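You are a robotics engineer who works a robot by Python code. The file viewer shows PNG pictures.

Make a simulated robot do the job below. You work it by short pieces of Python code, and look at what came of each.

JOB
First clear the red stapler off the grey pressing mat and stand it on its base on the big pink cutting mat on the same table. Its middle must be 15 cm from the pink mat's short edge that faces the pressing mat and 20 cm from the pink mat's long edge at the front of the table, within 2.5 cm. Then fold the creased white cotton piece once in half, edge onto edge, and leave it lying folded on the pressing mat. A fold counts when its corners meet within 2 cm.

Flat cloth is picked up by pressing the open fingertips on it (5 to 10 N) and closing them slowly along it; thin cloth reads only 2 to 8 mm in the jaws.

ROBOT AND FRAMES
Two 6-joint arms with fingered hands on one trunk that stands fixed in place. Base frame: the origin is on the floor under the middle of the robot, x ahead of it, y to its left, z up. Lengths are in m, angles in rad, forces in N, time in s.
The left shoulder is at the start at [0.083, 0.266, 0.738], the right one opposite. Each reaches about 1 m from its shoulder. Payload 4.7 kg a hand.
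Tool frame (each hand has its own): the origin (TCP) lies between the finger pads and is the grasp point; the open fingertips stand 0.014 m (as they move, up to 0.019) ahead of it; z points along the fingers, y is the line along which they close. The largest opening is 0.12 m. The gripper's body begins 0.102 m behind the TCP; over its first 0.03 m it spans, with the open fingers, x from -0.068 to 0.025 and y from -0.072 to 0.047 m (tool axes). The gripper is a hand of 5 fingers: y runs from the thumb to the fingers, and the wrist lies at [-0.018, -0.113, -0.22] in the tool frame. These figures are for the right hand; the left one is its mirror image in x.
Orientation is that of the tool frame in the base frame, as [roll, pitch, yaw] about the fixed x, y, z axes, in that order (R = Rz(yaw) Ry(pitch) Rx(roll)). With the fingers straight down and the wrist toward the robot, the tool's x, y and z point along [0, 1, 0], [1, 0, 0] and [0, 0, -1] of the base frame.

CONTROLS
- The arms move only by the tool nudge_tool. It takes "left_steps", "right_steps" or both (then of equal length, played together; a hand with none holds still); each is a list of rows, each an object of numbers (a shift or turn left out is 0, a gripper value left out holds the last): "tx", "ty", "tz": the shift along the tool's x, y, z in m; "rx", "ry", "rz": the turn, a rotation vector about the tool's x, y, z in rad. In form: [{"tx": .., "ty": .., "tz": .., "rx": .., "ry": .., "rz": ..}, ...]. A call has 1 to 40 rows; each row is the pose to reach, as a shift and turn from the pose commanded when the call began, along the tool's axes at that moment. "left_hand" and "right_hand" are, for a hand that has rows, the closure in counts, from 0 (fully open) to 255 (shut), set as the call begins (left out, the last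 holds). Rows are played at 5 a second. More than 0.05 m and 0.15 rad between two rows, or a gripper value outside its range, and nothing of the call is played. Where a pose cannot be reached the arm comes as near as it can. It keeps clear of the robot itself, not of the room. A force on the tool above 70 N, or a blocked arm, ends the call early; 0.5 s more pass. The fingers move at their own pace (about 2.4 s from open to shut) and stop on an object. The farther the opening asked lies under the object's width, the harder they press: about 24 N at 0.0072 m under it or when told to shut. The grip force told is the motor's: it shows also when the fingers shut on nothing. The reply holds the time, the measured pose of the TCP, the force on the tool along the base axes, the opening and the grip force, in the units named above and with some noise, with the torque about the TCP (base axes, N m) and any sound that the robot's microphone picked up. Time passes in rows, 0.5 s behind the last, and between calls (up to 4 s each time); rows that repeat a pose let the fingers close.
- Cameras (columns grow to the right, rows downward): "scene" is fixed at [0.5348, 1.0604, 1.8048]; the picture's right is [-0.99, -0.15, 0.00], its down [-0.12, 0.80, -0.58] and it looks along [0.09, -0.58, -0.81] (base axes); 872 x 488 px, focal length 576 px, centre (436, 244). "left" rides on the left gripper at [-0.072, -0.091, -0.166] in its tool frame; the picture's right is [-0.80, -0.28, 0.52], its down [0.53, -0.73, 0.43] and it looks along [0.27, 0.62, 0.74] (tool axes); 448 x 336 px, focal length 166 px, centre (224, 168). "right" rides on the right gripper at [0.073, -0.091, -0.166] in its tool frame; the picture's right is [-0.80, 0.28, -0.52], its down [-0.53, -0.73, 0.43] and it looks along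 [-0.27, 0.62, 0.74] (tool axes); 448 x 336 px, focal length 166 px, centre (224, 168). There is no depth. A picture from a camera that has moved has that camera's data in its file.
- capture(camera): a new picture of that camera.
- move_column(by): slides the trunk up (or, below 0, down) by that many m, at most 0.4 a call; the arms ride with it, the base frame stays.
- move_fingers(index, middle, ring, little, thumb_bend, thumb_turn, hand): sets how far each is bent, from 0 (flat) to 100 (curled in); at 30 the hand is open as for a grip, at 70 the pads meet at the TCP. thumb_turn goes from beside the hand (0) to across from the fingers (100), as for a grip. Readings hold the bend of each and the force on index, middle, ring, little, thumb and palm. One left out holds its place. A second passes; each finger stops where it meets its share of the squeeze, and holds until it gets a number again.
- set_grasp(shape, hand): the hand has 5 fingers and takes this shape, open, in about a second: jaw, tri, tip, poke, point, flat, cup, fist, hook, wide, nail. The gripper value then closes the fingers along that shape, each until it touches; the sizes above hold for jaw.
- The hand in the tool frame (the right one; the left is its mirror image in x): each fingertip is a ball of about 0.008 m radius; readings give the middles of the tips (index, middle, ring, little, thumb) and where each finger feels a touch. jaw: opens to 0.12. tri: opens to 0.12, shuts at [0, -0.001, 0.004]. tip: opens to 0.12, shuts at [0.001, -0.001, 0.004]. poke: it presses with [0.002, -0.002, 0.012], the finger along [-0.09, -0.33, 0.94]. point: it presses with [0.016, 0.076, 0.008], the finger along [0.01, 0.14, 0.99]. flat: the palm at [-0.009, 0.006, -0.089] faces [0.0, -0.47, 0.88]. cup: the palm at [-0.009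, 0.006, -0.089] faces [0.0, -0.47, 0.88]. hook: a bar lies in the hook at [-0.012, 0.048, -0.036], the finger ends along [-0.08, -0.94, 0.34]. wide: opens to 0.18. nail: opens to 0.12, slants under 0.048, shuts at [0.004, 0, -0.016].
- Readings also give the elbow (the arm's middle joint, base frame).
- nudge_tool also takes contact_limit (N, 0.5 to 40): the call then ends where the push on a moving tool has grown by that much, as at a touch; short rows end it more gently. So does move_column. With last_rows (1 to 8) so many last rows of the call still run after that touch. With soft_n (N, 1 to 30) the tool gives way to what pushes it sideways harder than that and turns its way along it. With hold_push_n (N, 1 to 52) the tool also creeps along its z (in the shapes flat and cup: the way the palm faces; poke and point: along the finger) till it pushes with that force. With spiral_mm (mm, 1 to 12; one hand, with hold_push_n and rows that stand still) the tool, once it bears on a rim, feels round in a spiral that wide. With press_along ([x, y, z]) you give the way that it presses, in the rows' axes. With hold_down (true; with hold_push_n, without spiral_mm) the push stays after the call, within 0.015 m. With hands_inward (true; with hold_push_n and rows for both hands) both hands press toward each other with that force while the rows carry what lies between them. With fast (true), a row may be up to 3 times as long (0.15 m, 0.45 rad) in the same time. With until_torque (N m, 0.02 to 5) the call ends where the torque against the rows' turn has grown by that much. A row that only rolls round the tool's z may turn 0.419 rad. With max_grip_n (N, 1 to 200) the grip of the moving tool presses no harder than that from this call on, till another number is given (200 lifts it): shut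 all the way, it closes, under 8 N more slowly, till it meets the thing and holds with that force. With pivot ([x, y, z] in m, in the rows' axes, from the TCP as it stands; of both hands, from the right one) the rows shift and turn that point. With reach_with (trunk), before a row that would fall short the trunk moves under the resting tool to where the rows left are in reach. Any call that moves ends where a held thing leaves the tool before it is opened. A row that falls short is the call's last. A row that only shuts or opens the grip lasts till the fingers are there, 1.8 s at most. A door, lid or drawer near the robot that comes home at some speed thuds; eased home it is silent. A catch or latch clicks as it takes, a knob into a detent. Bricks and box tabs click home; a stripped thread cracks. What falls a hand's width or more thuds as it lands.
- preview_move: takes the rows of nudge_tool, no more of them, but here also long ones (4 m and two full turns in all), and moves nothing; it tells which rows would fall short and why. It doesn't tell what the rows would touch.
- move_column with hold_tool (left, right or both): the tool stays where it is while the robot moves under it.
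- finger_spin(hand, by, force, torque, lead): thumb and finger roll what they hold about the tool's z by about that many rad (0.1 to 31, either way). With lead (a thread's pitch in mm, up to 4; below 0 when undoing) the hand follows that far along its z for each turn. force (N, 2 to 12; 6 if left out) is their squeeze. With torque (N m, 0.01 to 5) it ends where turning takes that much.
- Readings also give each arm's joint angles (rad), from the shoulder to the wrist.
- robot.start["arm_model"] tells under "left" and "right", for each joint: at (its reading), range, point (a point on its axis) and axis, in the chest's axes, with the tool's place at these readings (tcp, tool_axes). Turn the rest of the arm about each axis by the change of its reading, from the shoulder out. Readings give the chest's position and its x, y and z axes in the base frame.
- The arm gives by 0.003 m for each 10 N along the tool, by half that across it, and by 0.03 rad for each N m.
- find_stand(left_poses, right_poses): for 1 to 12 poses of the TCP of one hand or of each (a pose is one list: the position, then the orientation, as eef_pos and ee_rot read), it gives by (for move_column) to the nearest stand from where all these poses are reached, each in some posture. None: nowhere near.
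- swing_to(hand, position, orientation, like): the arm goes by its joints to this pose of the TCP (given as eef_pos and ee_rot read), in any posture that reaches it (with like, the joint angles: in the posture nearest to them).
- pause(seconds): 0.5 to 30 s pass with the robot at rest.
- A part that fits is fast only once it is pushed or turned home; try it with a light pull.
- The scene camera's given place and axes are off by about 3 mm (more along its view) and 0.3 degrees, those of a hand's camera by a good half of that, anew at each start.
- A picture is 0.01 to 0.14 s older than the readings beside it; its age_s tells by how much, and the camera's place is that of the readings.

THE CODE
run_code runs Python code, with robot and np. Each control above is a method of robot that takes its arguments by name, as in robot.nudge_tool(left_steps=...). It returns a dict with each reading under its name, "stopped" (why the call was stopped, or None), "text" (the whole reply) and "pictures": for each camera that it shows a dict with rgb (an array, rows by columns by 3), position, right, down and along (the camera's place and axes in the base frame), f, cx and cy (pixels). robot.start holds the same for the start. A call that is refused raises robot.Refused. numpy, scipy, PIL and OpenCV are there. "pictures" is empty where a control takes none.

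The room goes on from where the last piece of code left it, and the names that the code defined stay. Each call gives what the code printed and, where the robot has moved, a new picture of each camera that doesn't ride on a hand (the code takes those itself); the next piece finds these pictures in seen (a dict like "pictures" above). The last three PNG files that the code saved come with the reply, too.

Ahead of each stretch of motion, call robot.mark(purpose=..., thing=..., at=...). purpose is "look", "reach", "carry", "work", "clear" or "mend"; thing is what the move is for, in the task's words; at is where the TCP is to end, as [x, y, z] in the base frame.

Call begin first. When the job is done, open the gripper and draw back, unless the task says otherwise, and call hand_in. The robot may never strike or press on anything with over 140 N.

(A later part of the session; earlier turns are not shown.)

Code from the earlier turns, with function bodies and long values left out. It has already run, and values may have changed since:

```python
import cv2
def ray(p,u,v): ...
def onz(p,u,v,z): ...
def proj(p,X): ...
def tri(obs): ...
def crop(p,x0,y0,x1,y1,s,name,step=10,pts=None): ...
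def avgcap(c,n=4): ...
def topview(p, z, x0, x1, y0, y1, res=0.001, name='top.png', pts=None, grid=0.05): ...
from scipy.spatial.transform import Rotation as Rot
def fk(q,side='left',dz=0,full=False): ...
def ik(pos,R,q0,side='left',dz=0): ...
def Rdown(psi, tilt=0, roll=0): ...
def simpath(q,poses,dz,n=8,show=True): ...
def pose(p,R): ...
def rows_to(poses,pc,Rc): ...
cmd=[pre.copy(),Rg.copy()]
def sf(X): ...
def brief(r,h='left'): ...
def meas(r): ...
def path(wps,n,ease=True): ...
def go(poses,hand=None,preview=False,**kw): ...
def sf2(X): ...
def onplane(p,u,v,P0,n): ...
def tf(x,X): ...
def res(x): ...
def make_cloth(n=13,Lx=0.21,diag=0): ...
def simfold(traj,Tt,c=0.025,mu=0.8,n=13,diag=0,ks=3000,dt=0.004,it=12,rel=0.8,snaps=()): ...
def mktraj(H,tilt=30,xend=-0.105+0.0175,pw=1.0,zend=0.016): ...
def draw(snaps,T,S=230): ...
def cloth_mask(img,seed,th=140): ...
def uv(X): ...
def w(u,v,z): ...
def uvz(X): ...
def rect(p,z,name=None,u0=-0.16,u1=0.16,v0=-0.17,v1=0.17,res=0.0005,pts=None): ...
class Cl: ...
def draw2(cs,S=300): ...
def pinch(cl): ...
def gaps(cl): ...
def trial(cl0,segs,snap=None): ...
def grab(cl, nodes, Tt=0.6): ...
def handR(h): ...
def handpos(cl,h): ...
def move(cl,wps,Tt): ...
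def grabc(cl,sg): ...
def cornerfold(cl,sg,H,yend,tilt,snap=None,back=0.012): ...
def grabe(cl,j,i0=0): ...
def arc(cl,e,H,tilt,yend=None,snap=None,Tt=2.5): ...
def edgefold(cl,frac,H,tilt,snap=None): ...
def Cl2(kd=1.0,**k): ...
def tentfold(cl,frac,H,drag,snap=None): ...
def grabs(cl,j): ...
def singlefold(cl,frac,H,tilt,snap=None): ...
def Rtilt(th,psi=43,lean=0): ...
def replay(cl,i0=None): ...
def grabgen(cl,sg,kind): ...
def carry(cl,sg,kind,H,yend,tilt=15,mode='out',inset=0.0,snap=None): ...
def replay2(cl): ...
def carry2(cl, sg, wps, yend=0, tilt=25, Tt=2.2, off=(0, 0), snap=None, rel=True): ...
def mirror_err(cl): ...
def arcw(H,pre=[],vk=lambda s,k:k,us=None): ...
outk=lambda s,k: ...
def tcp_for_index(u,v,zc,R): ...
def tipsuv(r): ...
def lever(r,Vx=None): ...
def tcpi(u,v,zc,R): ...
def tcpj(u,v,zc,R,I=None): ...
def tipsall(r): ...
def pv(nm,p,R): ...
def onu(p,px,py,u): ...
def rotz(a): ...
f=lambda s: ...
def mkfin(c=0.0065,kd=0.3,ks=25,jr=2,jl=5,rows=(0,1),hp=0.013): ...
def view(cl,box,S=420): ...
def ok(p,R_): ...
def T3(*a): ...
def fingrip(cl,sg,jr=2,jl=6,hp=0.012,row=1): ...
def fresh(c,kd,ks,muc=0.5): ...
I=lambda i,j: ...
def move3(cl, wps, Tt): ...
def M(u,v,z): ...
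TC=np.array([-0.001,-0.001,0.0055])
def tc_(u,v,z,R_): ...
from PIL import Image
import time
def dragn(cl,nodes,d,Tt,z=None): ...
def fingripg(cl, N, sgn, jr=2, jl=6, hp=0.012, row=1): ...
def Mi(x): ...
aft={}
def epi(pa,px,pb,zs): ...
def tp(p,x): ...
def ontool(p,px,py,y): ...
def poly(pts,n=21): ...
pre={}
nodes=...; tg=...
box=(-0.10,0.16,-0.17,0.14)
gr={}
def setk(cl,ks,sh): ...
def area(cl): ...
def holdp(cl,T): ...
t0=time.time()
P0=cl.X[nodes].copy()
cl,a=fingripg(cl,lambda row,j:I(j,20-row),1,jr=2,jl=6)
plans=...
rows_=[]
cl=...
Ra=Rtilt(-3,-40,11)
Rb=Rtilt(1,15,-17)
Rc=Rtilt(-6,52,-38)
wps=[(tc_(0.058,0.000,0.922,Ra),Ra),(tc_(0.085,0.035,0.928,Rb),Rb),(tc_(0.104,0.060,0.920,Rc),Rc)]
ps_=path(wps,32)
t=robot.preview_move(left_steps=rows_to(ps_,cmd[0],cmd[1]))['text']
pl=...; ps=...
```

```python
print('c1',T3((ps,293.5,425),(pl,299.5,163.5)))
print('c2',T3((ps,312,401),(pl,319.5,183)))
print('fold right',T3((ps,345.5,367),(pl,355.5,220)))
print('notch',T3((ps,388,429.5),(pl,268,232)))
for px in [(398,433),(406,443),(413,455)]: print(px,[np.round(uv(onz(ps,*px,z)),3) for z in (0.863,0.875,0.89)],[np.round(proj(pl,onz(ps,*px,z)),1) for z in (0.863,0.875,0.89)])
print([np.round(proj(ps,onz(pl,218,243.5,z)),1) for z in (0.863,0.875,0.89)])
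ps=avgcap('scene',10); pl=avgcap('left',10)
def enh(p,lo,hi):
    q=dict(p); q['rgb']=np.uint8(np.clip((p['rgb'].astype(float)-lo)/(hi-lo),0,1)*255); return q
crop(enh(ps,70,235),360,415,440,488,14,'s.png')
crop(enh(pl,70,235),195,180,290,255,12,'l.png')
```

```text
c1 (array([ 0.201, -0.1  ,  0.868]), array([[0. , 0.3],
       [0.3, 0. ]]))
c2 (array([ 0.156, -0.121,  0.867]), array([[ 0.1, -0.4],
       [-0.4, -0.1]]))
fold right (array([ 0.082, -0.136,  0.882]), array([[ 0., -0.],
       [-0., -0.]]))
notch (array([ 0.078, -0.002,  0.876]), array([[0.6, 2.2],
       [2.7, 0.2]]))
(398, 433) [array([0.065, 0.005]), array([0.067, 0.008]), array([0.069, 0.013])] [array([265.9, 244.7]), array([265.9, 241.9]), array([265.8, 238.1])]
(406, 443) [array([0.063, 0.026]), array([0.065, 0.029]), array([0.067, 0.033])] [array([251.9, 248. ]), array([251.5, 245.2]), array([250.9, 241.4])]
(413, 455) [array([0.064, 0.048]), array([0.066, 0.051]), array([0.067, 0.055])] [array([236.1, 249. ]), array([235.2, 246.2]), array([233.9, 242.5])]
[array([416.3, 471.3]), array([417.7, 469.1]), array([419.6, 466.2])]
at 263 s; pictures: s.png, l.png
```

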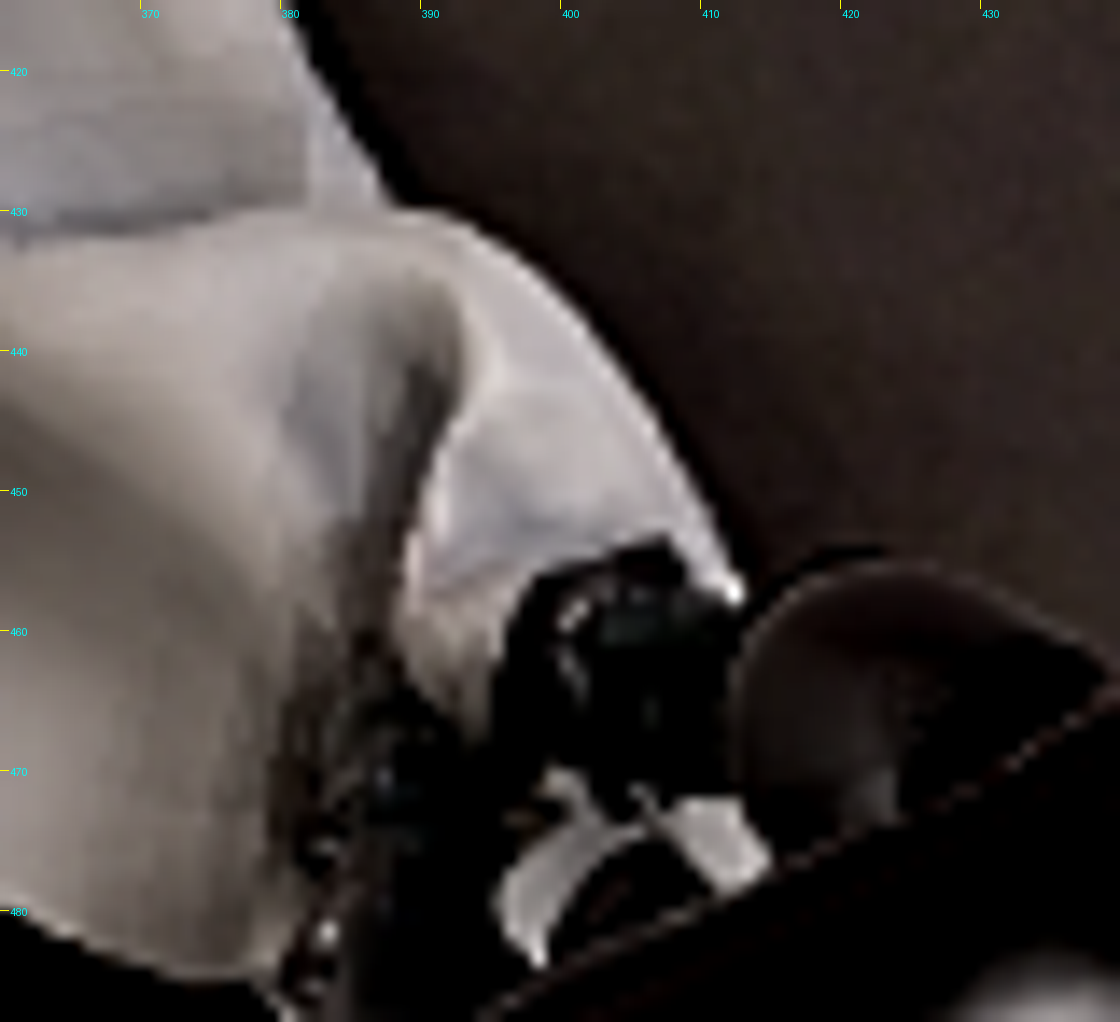

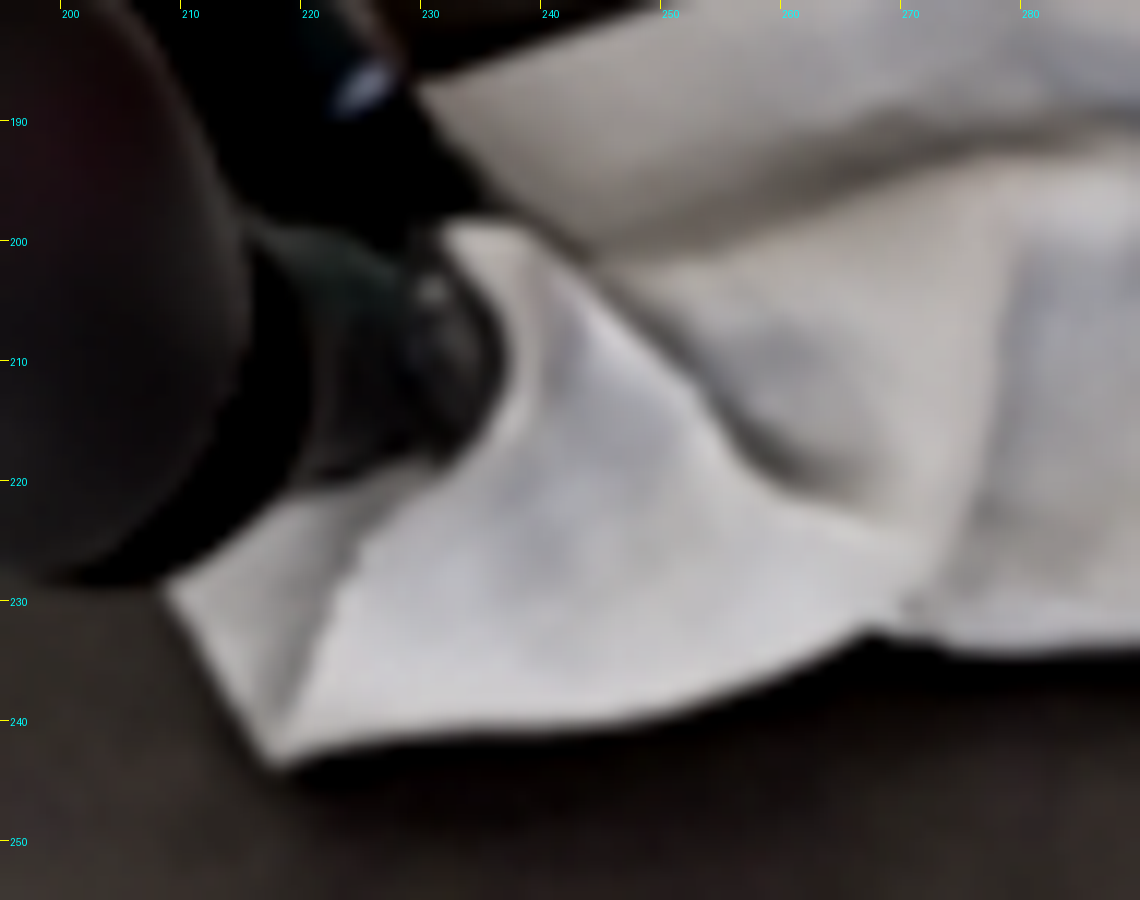

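```python
Rd=Rtilt(-10,62,-45); Rm_=Rtilt(-8,57,-42)
wps=[(tc_(0.100,0.088,0.908,Rm_),Rm_),(tc_(0.096,0.103,0.889,Rd),Rd)]
ps_=path(wps,12)
t=robot.preview_move(left_steps=rows_to(ps_,cmd[0],cmd[1]))['text']; print(t[:200])
if 'every row' in t:
    robot.mark(purpose='work',thing='white cotton piece: lay the second corner on the opposite corner',at=[float(x) for x in wps[-1][0]])
    r=go(ps_,contact_limit=4)
    brief(r); print(tipsall(r))
    ps=avgcap('scene',4); pl=avgcap('left',4); pm,Rm=meas(r)
    crop(ps,280,330,460,488,6,'s.png')
    crop(pl,120,100,400,336,4,'l.png',pts=[proj(pl,w(0.11,0.099,0.863)),proj(pl,w(0.157,-0.122,0.863))])
    rect(pl,0.865,'r.png',u0=-0.03,u1=0.22,v0=-0.2,v1=0.15,res=0.0004)
```

```text
every row is in reach
left fingertips at the last pose, as now bent (base frame): [[0.603, 0.874, 0.888], [0.55, 0.897, 0.928], [0.53, 0.903, 0.923], [0.517, 0.908, 0.918], [0.594, 0.86, 0.89]]
t 266.5 stopped None
   eef_pos [0.5943, 0.8717, 0.8901]
   ee_rot [-2.904, 0.77, 2.818]
   ft_force [-0.4, 0.5, 0.7]
   wrist_torque [-0.04, 0.01, -0.03]
   opening 0.0001
   finger_force 2.7
   bend [67.0, 97.0, 99.0, 100.0, 70.0, 100.0]
   finger forces [0.1, 0.1, 0.0, 0.0, 0.0, 0.0]
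   fingertips [[-0.0021, 0.0063, 0.0053], [0.0113, -0.0036, -0.063], [0.0291, -0.0066, -0.0729], [0.0433, -0.0081, -0.0791], [-0.0008, -0.0089, 0.0057]]
   joint angles [0.129, 1.384, 0.0, 1.018, 1.646, -0.764, 0.782]
  > left joints allow a turn about the tool's z of: [0.873, -1.047]
[[0.104 0.105 0.887]
 [0.082 0.158 0.927]
 [0.072 0.175 0.922]
 [0.065 0.188 0.917]
 [0.089 0.1   0.888]]
at 267 s; pictures: scene, s.png, l.png, r.png
```

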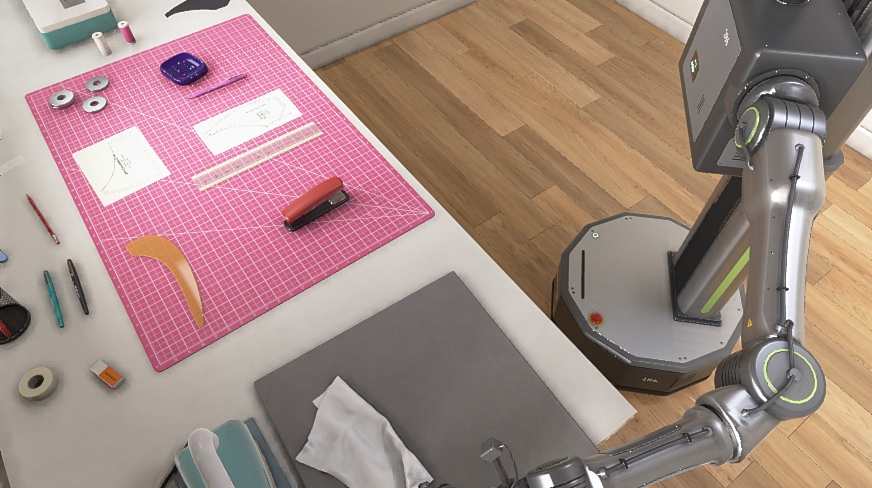

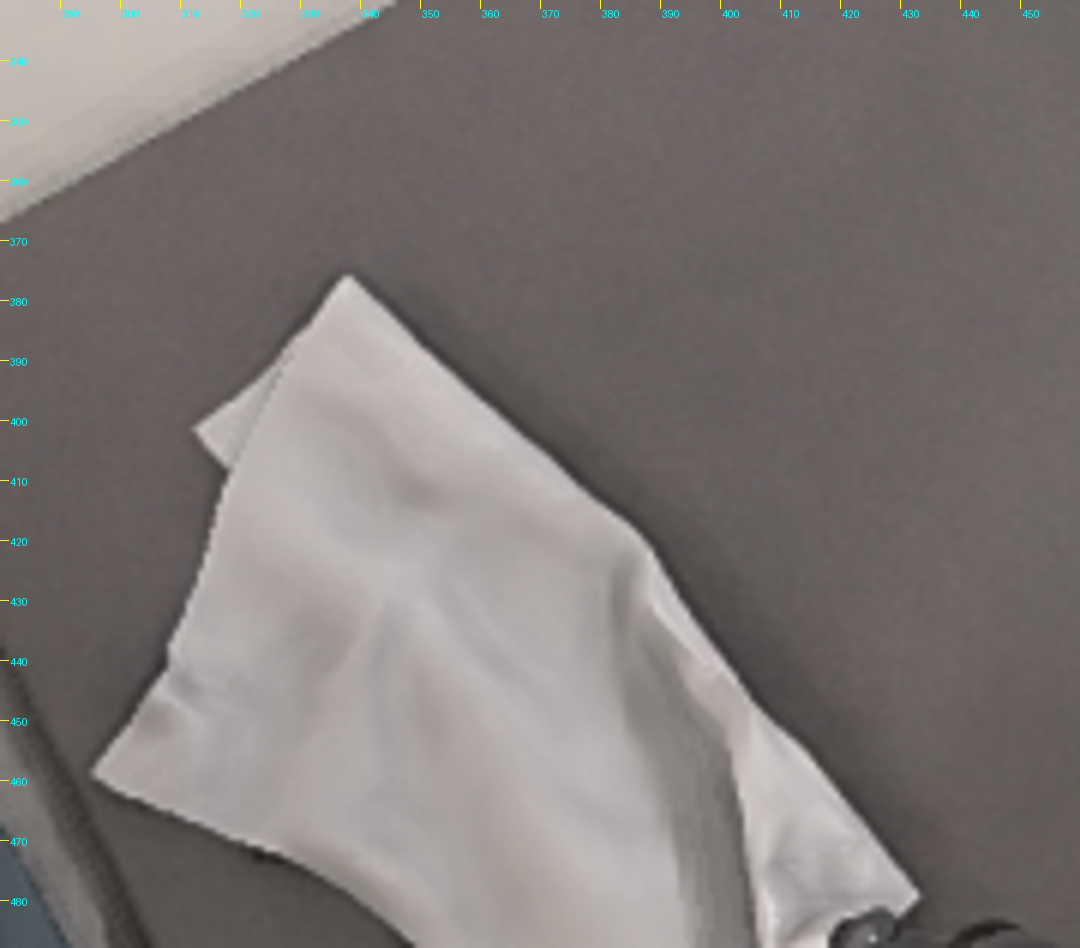

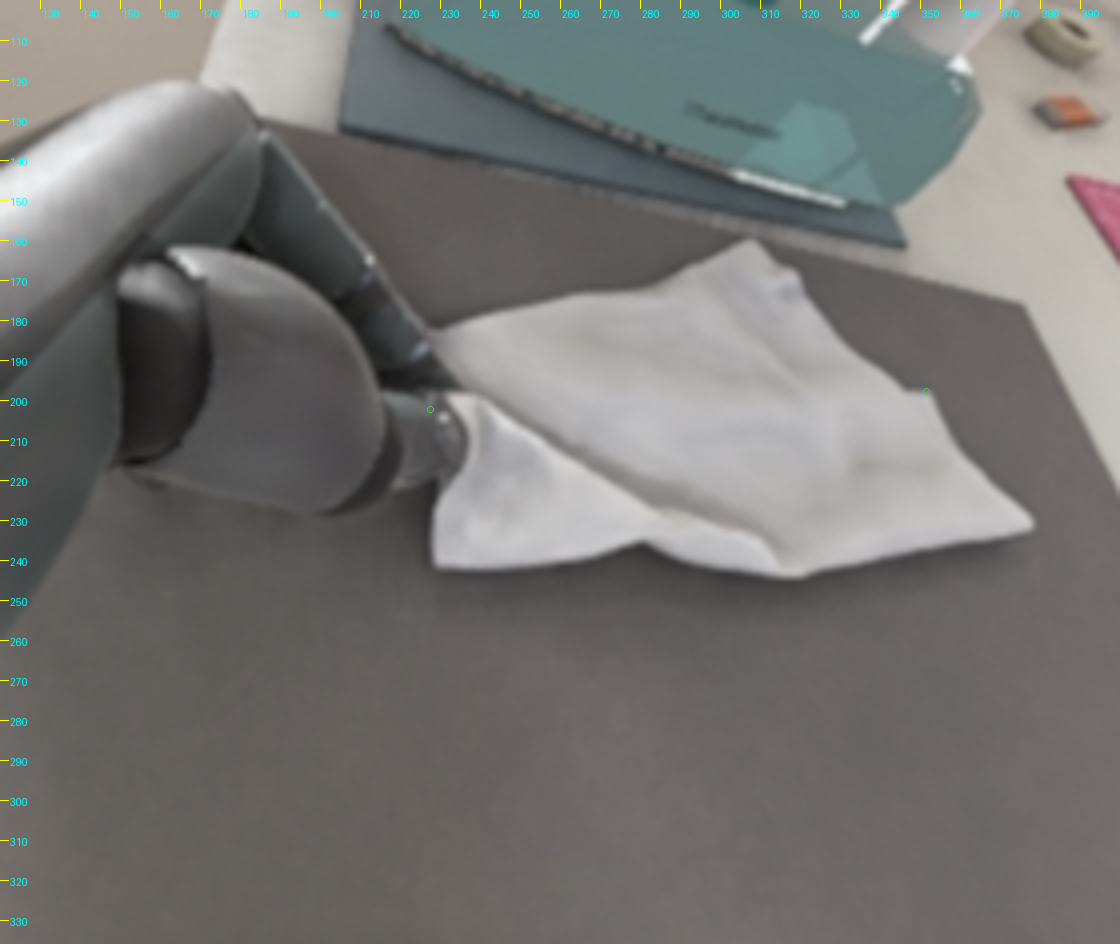

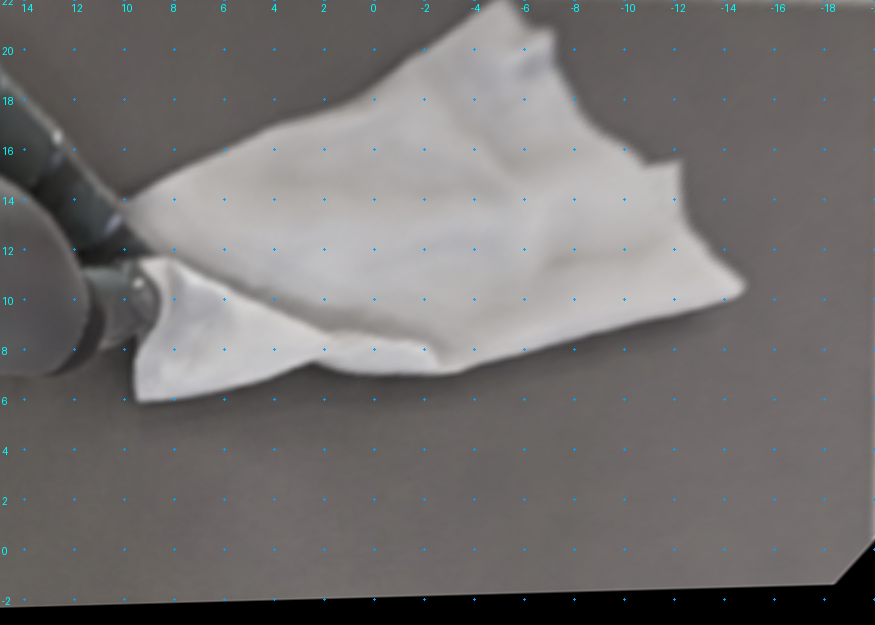

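```python
print('c1',T3((ps,295.3,459),(pl,308,159.5)),'fold',T3((ps,337.7,375.5),(pl,378.5,231)),'fold left',T3((ps,433.3,479),(pl,228.3,242)))
wps=[(tc_(0.070,0.091,0.893,Rd),Rd),(tc_(0.046,0.078,0.889,Rd),Rd)]
ps_=path(wps,12)
t=robot.preview_move(left_steps=rows_to(ps_,cmd[0],cmd[1]))['text']; print(t[:200])
if 'every row' in t:
    robot.mark(purpose='work',thing='white cotton piece: roll the fold back to the middle',at=[float(x) for x in wps[-1][0]])
    r=go(ps_,contact_limit=4)
    brief(r); print(tipsall(r))
    ps=avgcap('scene',4); pl=avgcap('left',4); pm,Rm=meas(r)
    crop(ps,280,330,480,488,6,'s.png')
    crop(pl,120,100,400,336,4,'l.png',pts=[proj(pl,w(0.11,0.099,0.863)),proj(pl,w(0.157,-0.122,0.863))])
    rect(pl,0.865,'r.png',u0=-0.03,u1=0.24,v0=-0.2,v1=0.15,res=0.0004)
```

```text
c1 (array([ 0.222, -0.051,  0.865]), array([[-0. ,  0.2],
       [ 0.1,  0.1]])) fold (array([ 0.1  , -0.133,  0.875]), array([[ 0. , -0.1],
       [-0.1, -0.1]])) fold left (array([0.058, 0.097, 0.869]), array([[-0.1, -0.2],
       [-0.3, -0.1]]))
every row is in reach
left fingertips at the last pose, as now bent (base frame): [[0.583, 0.821, 0.887], [0.53, 0.845, 0.928], [0.511, 0.851, 0.923], [0.497, 0.856, 0.918], [0.574, 0.808, 0.89]]
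t 269.6 stopped None
   eef_pos [0.5763, 0.8176, 0.891]
   ee_rot [-2.904, 0.77, 2.818]
   ft_force [0.4, 0.1, -0.3]
   wrist_torque [0.0, 0.01, -0.02]
   opening 0.0001
   finger_force 3.3
   bend [67.0, 97.0, 99.0, 100.0, 70.0, 100.0]
   finger forces [0.0, 0.1, 0.0, 0.0, 0.0, 0.0]
   fingertips [[-0.0022, 0.0074, 0.0044], [0.0113, -0.0036, -0.063], [0.0291, -0.0066, -0.0729], [0.0433, -0.0081, -0.0791], [-0.0008, -0.0089, 0.0057]]
   joint angles [-0.113, 1.492, 0.0, 1.316, 1.6, -0.593, 1.08]
  > left joints allow a turn about the tool's z of: [0.175, -1.571]
[[0.055 0.078 0.888]
 [0.032 0.131 0.928]
 [0.022 0.148 0.923]
 [0.015 0.161 0.917]
 [0.039 0.073 0.889]]
at 270 s; pictures: scene, s.png, l.png, r.png
```

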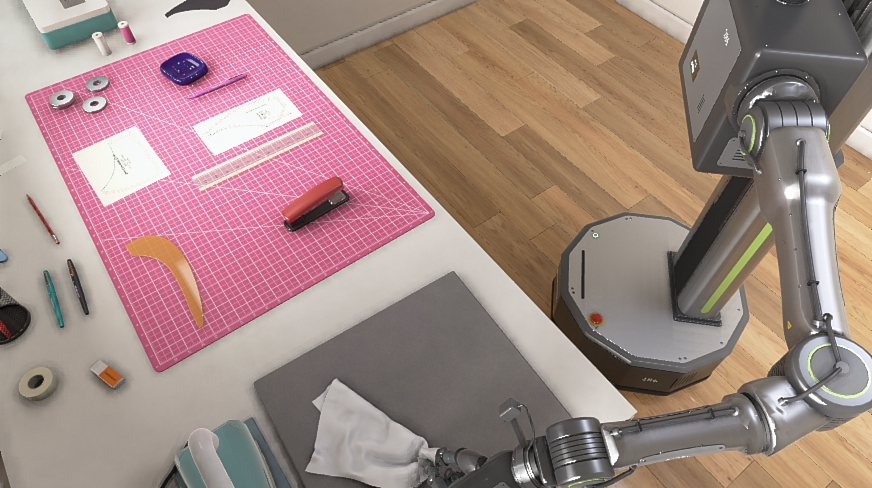

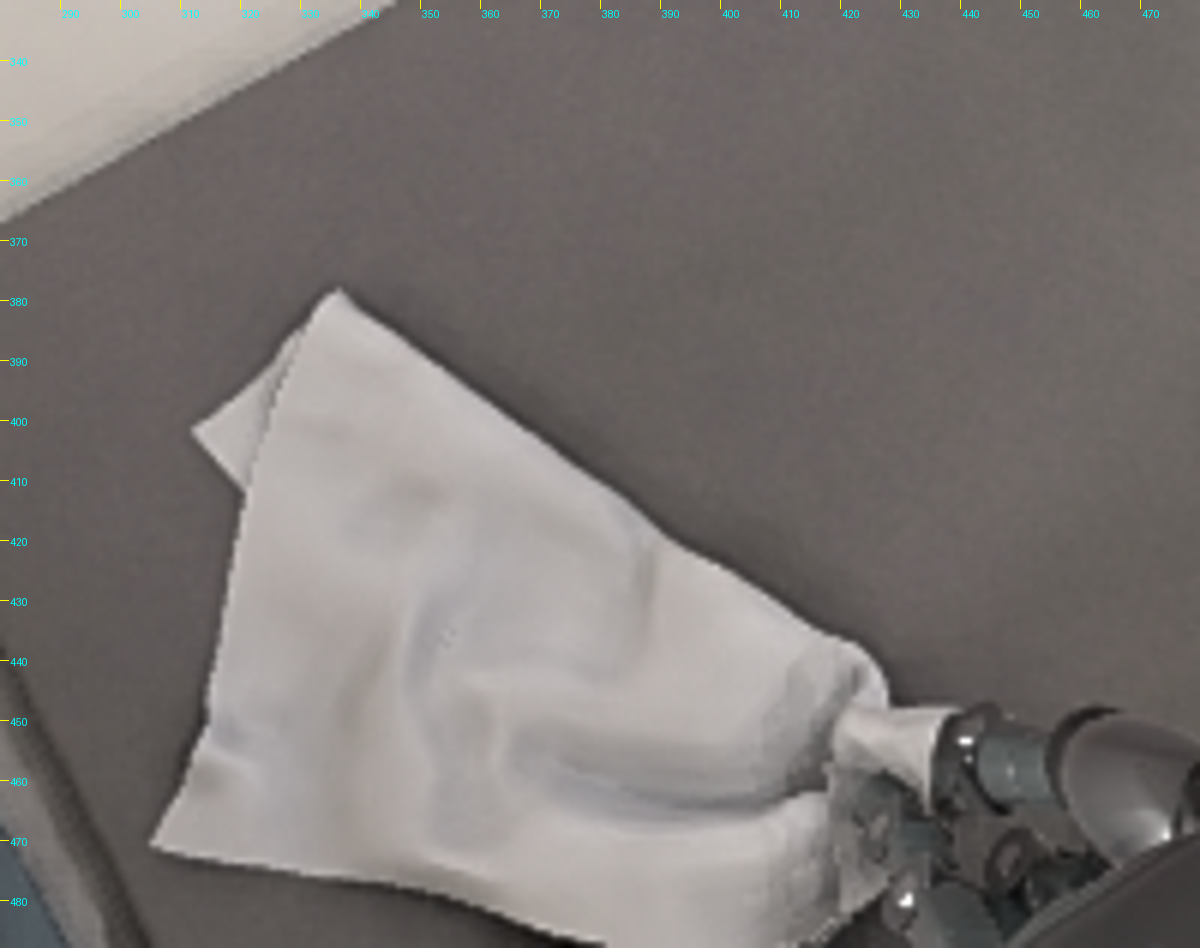

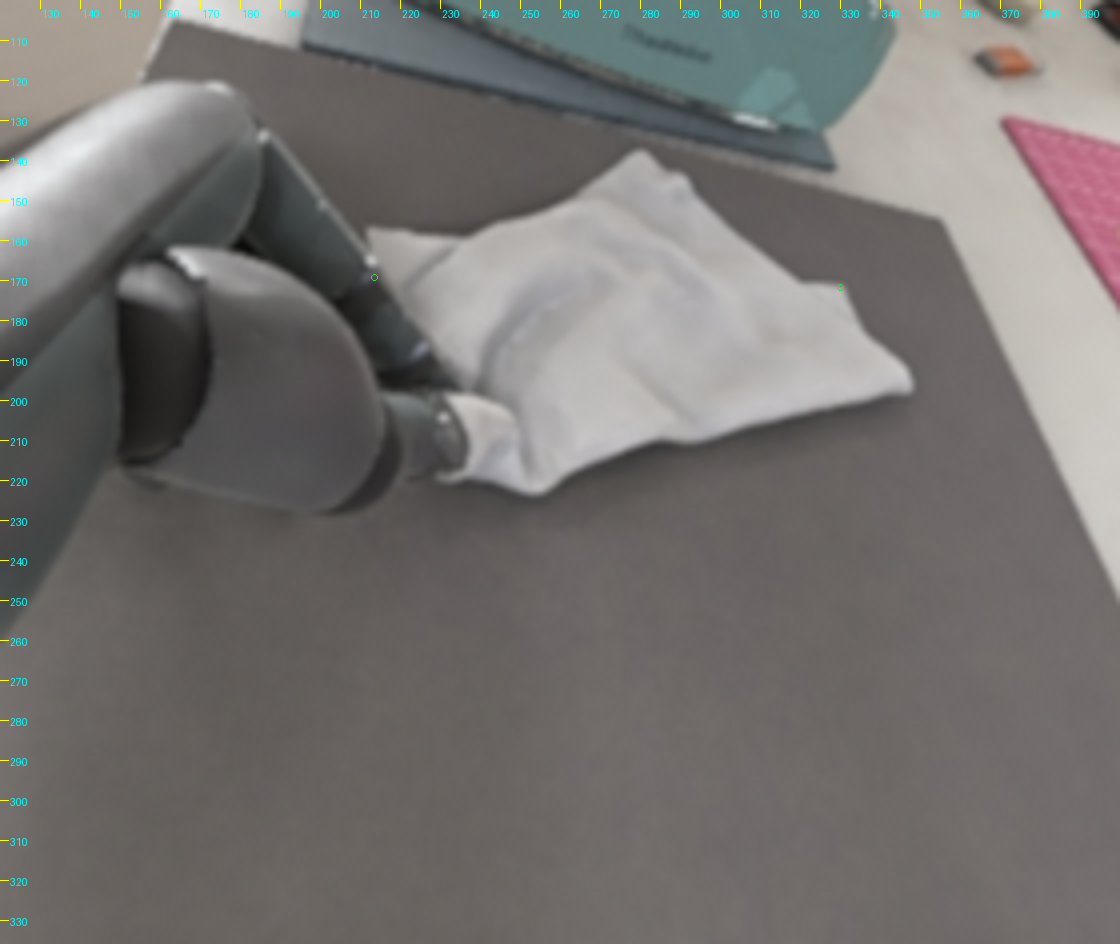

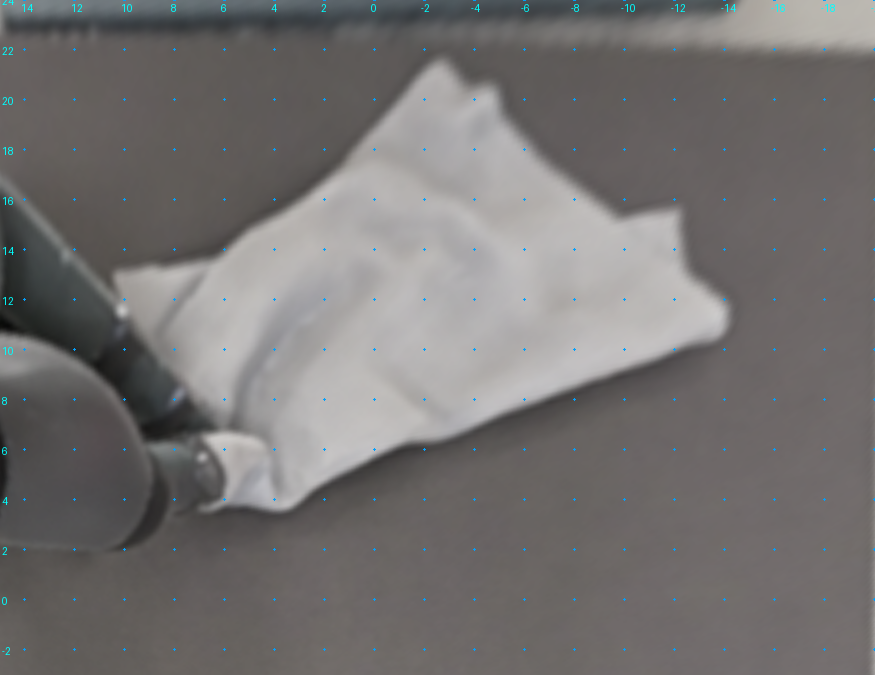

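```python
print('c4',uv(onz(pl,211.5,156.5,0.865)),'c1',uv(onz(ps,305,471,0.865)))
p1=tc_(0.068,0.082,0.887,Rd)
robot.mark(purpose='work',thing='white cotton piece: lay the second corner down',at=[float(x) for x in p1])
r=go(path([(p1,Rd)],6),contact_limit=4)
print(r['stopped'],tipsall(r)[[0,4]])
p0=cmd[0].copy(); R_=cmd[1]
p1=p0-0.022*R_[:,2]+[0,0,0.002]; p2=p0-0.055*R_[:,2]+[0,0,0.025]
ps_=[(p0,R_)]*4+path([(p1,R_),(p2,R_)],8)
t=robot.preview_move(left_steps=rows_to(ps_,cmd[0],cmd[1]))['text']; print(t[:200])
robot.mark(purpose='clear',thing='white cotton piece: let go of the second corner',at=[float(x) for x in p2])
r=go(ps_,hand=183)
brief(r); print(tipsall(r))
ps=avgcap('scene',4); pl=avgcap('left',4); pm,Rm=meas(r)
crop(ps,280,330,480,488,6,'s.png')
crop(pl,170,110,380,270,6,'l.png',pts=[proj(pl,w(0.131,0.104,0.865)),proj(pl,w(0.157,-0.122,0.865))])
rect(pl,0.865,'r.png',u0=-0.03,u1=0.24,v0=-0.2,v1=0.15,res=0.0004)
```

```text
c4 [0.132 0.105] c1 [ 0.217 -0.026]
None [[0.077 0.084 0.885]
 [0.061 0.078 0.886]]
every row is in reach
left fingertips at the last pose, as now bent (base frame): [[0.565, 0.864, 0.949], [0.512, 0.887, 0.99], [0.493, 0.893, 0.985], [0.479, 0.898, 0.979], [0.557, 0.85, 0.952]]
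t 275.8 stopped None
   eef_pos [0.5569, 0.8622, 0.9541]
   ee_rot [-2.904, 0.769, 2.819]
   ft_force [-0.1, 0.6, -0.4]
   wrist_torque [0.02, 0.0, 0.0]
   opening 0.0331
   finger_force 0.0
   bend [59.0, 93.0, 95.0, 96.0, 59.0, 100.0]
   finger forces [0.1, 0.0, 0.0, 0.0, 0.0, 0.1]
   fingertips [[-0.0007, 0.0261, 0.0047], [0.0107, -0.0047, -0.0566], [0.0294, -0.008, -0.0657], [0.0429, -0.0101, -0.0739], [-0.0003, -0.0256, 0.0035]]
   joint angles [-0.154, 1.621, 0.0, 1.185, 1.934, -0.627, 0.838]
  > left joints allow a turn about the tool's z of: [1.222, -1.396]
[[0.088 0.131 0.947]
 [0.048 0.171 0.987]
 [0.038 0.189 0.981]
 [0.03  0.202 0.978]
 [0.04  0.115 0.956]]
at 276 s; pictures: scene, s.png, l.png, r.png
```

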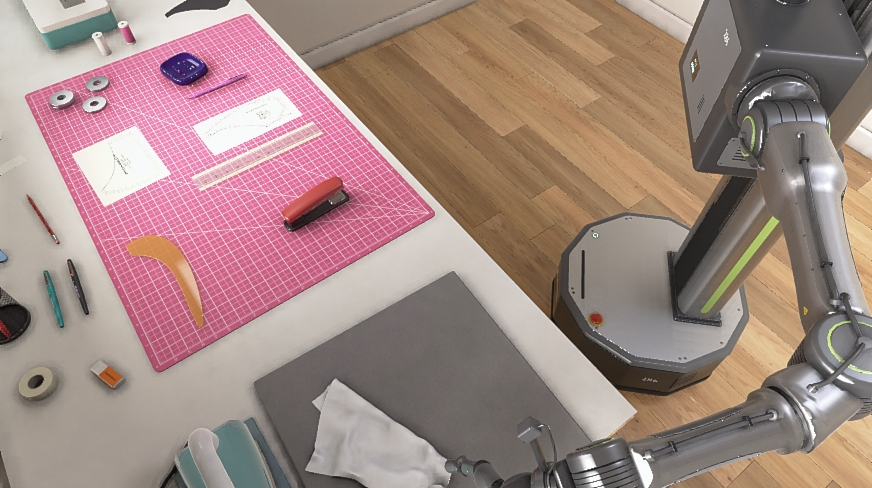

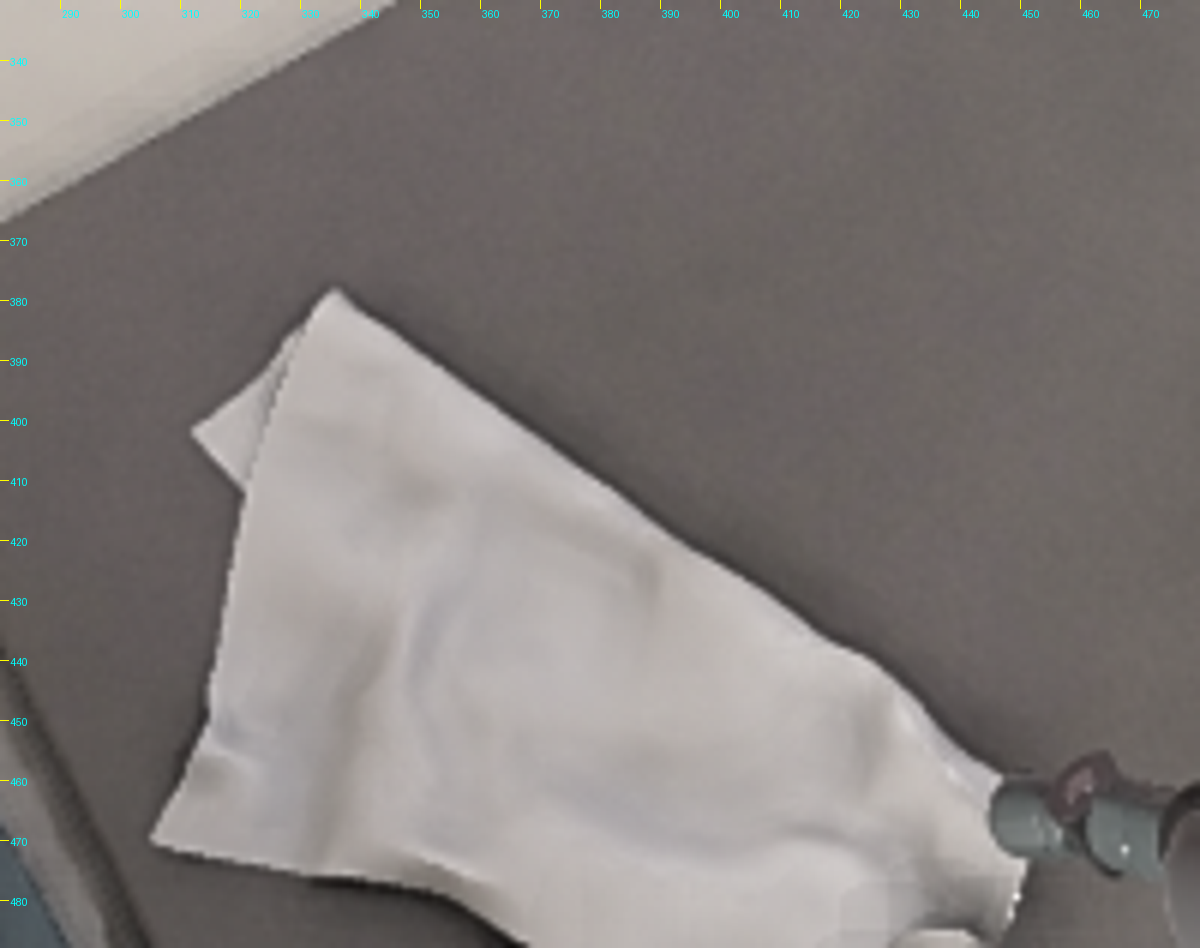

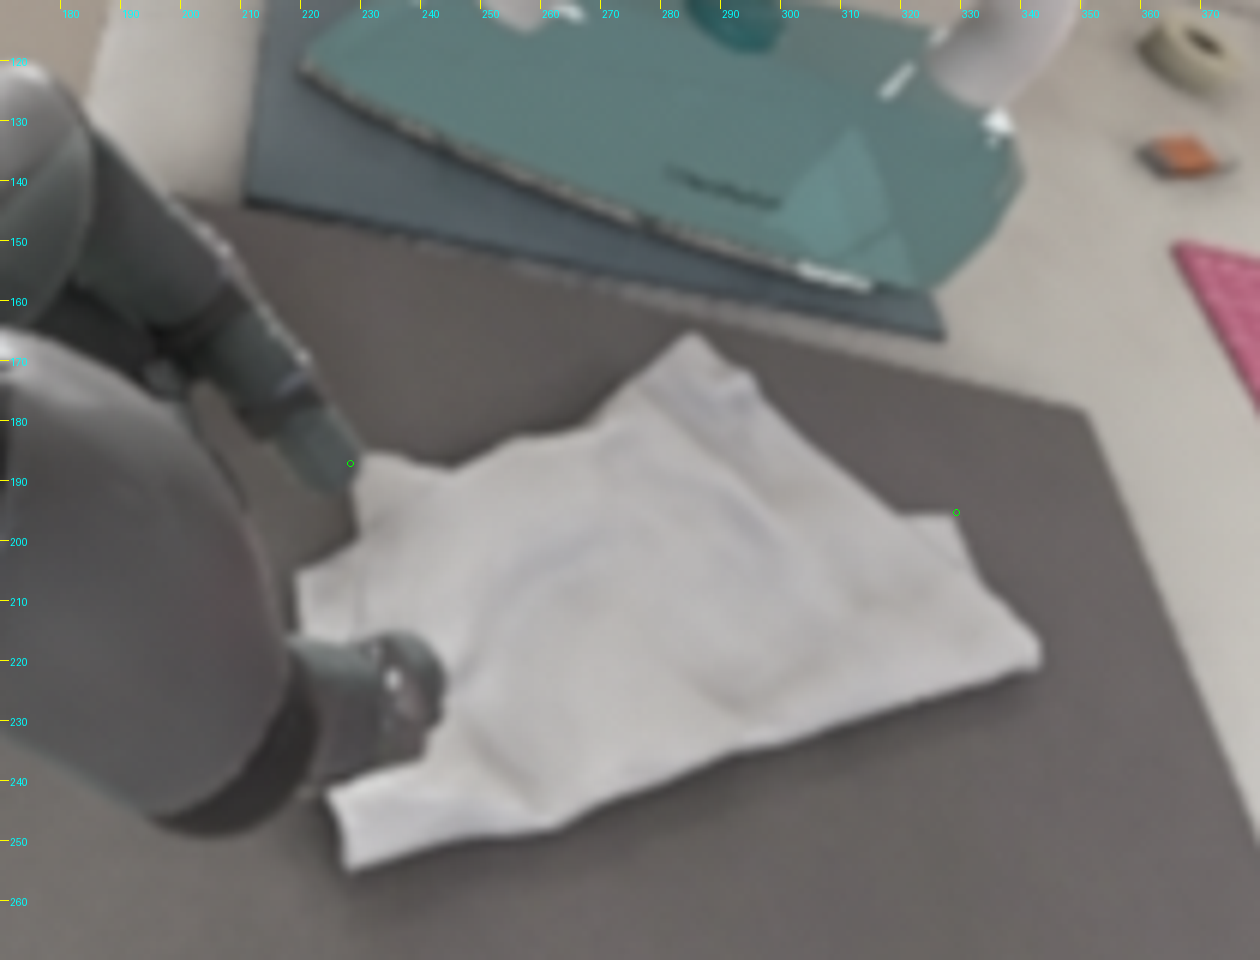

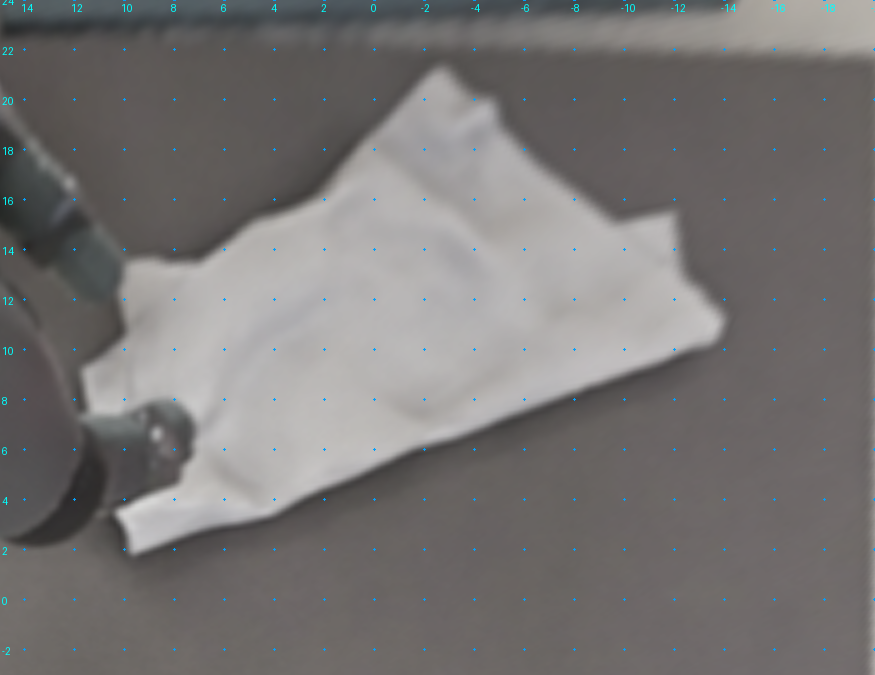

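```python
IT=np.array([-0.0003,0.0255,0.0046])
R7=Rtilt(-12,58,0); R7e=Rtilt(-12,30,0)
cu,cv=0.139,-0.076
print(ok(tcpj(cu,cv,0.874,R7,IT),R7),ok(tcpj(0.067,-0.108,0.874,R7e,IT),R7e))
Rm_=Rtilt(-11,60,-22)
ps_=path([(tcpj(0.115,0.03,0.94,Rm_,IT),Rm_),(tcpj(cu,cv,0.897,R7,IT),R7)],14)
t=robot.preview_move(left_steps=rows_to(ps_,cmd[0],cmd[1]))['text']; print(t[:200])
if 'every row' in t:
    robot.mark(purpose='reach',thing='white cotton piece: upper layer near the right end of the fold',at=[float(x) for x in tcpj(cu,cv,0.875,R7,IT)])
    r=go(ps_)
    brief(r); print(tipsall(r))
    ps=avgcap('scene',4); pl=avgcap('left',4); pm,Rm=meas(r)
    crop(ps,280,330,480,488,6,'s.png')
    Image.fromarray(np.uint8(pl['rgb'])).resize((1344,1008),Image.LANCZOS).save('l.png')
    rect(pl,0.865,'r.png',u0=-0.03,u1=0.24,v0=-0.2,v1=0.15,res=0.0004)
```

```text
OK  OK 
every row is in reach
left fingertips at the last pose, as now bent (base frame): [[0.752, 0.764, 0.896], [0.733, 0.757, 0.962], [0.716, 0.766, 0.973], [0.705, 0.772, 0.981], [0.724, 0.723, 0.908]]
t 279.1 stopped None
   eef_pos [0.7368, 0.7449, 0.907]
   ee_rot [-2.934, 0.002, 2.578]
   ft_force [0.1, -0.3, 0.2]
   wrist_torque [-0.02, 0.0, 0.01]
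   opening 0.0331
   finger_force 0.1
   bend [59.0, 93.0, 95.0, 96.0, 59.0, 100.0]
   finger forces [0.0, 0.1, 0.0, 0.0, 0.0, 0.0]
   fingertips [[-0.0007, 0.0261, 0.0047], [0.0107, -0.0047, -0.0566], [0.0294, -0.008, -0.0657], [0.0429, -0.0101, -0.0739], [-0.0003, -0.0256, 0.0035]]
   joint angles [1.016, 0.934, 0.0, 0.668, 0.365, -1.52, 0.555]
  > left joints allow a turn about the tool's z of: [0.698, -0.349]
[[ 0.138 -0.077  0.897]
 [ 0.119 -0.07   0.963]
 [ 0.112 -0.052  0.973]
 [ 0.109 -0.039  0.981]
 [ 0.09  -0.089  0.909]]
at 279 s; pictures: scene, s.png, l.png, r.png
```

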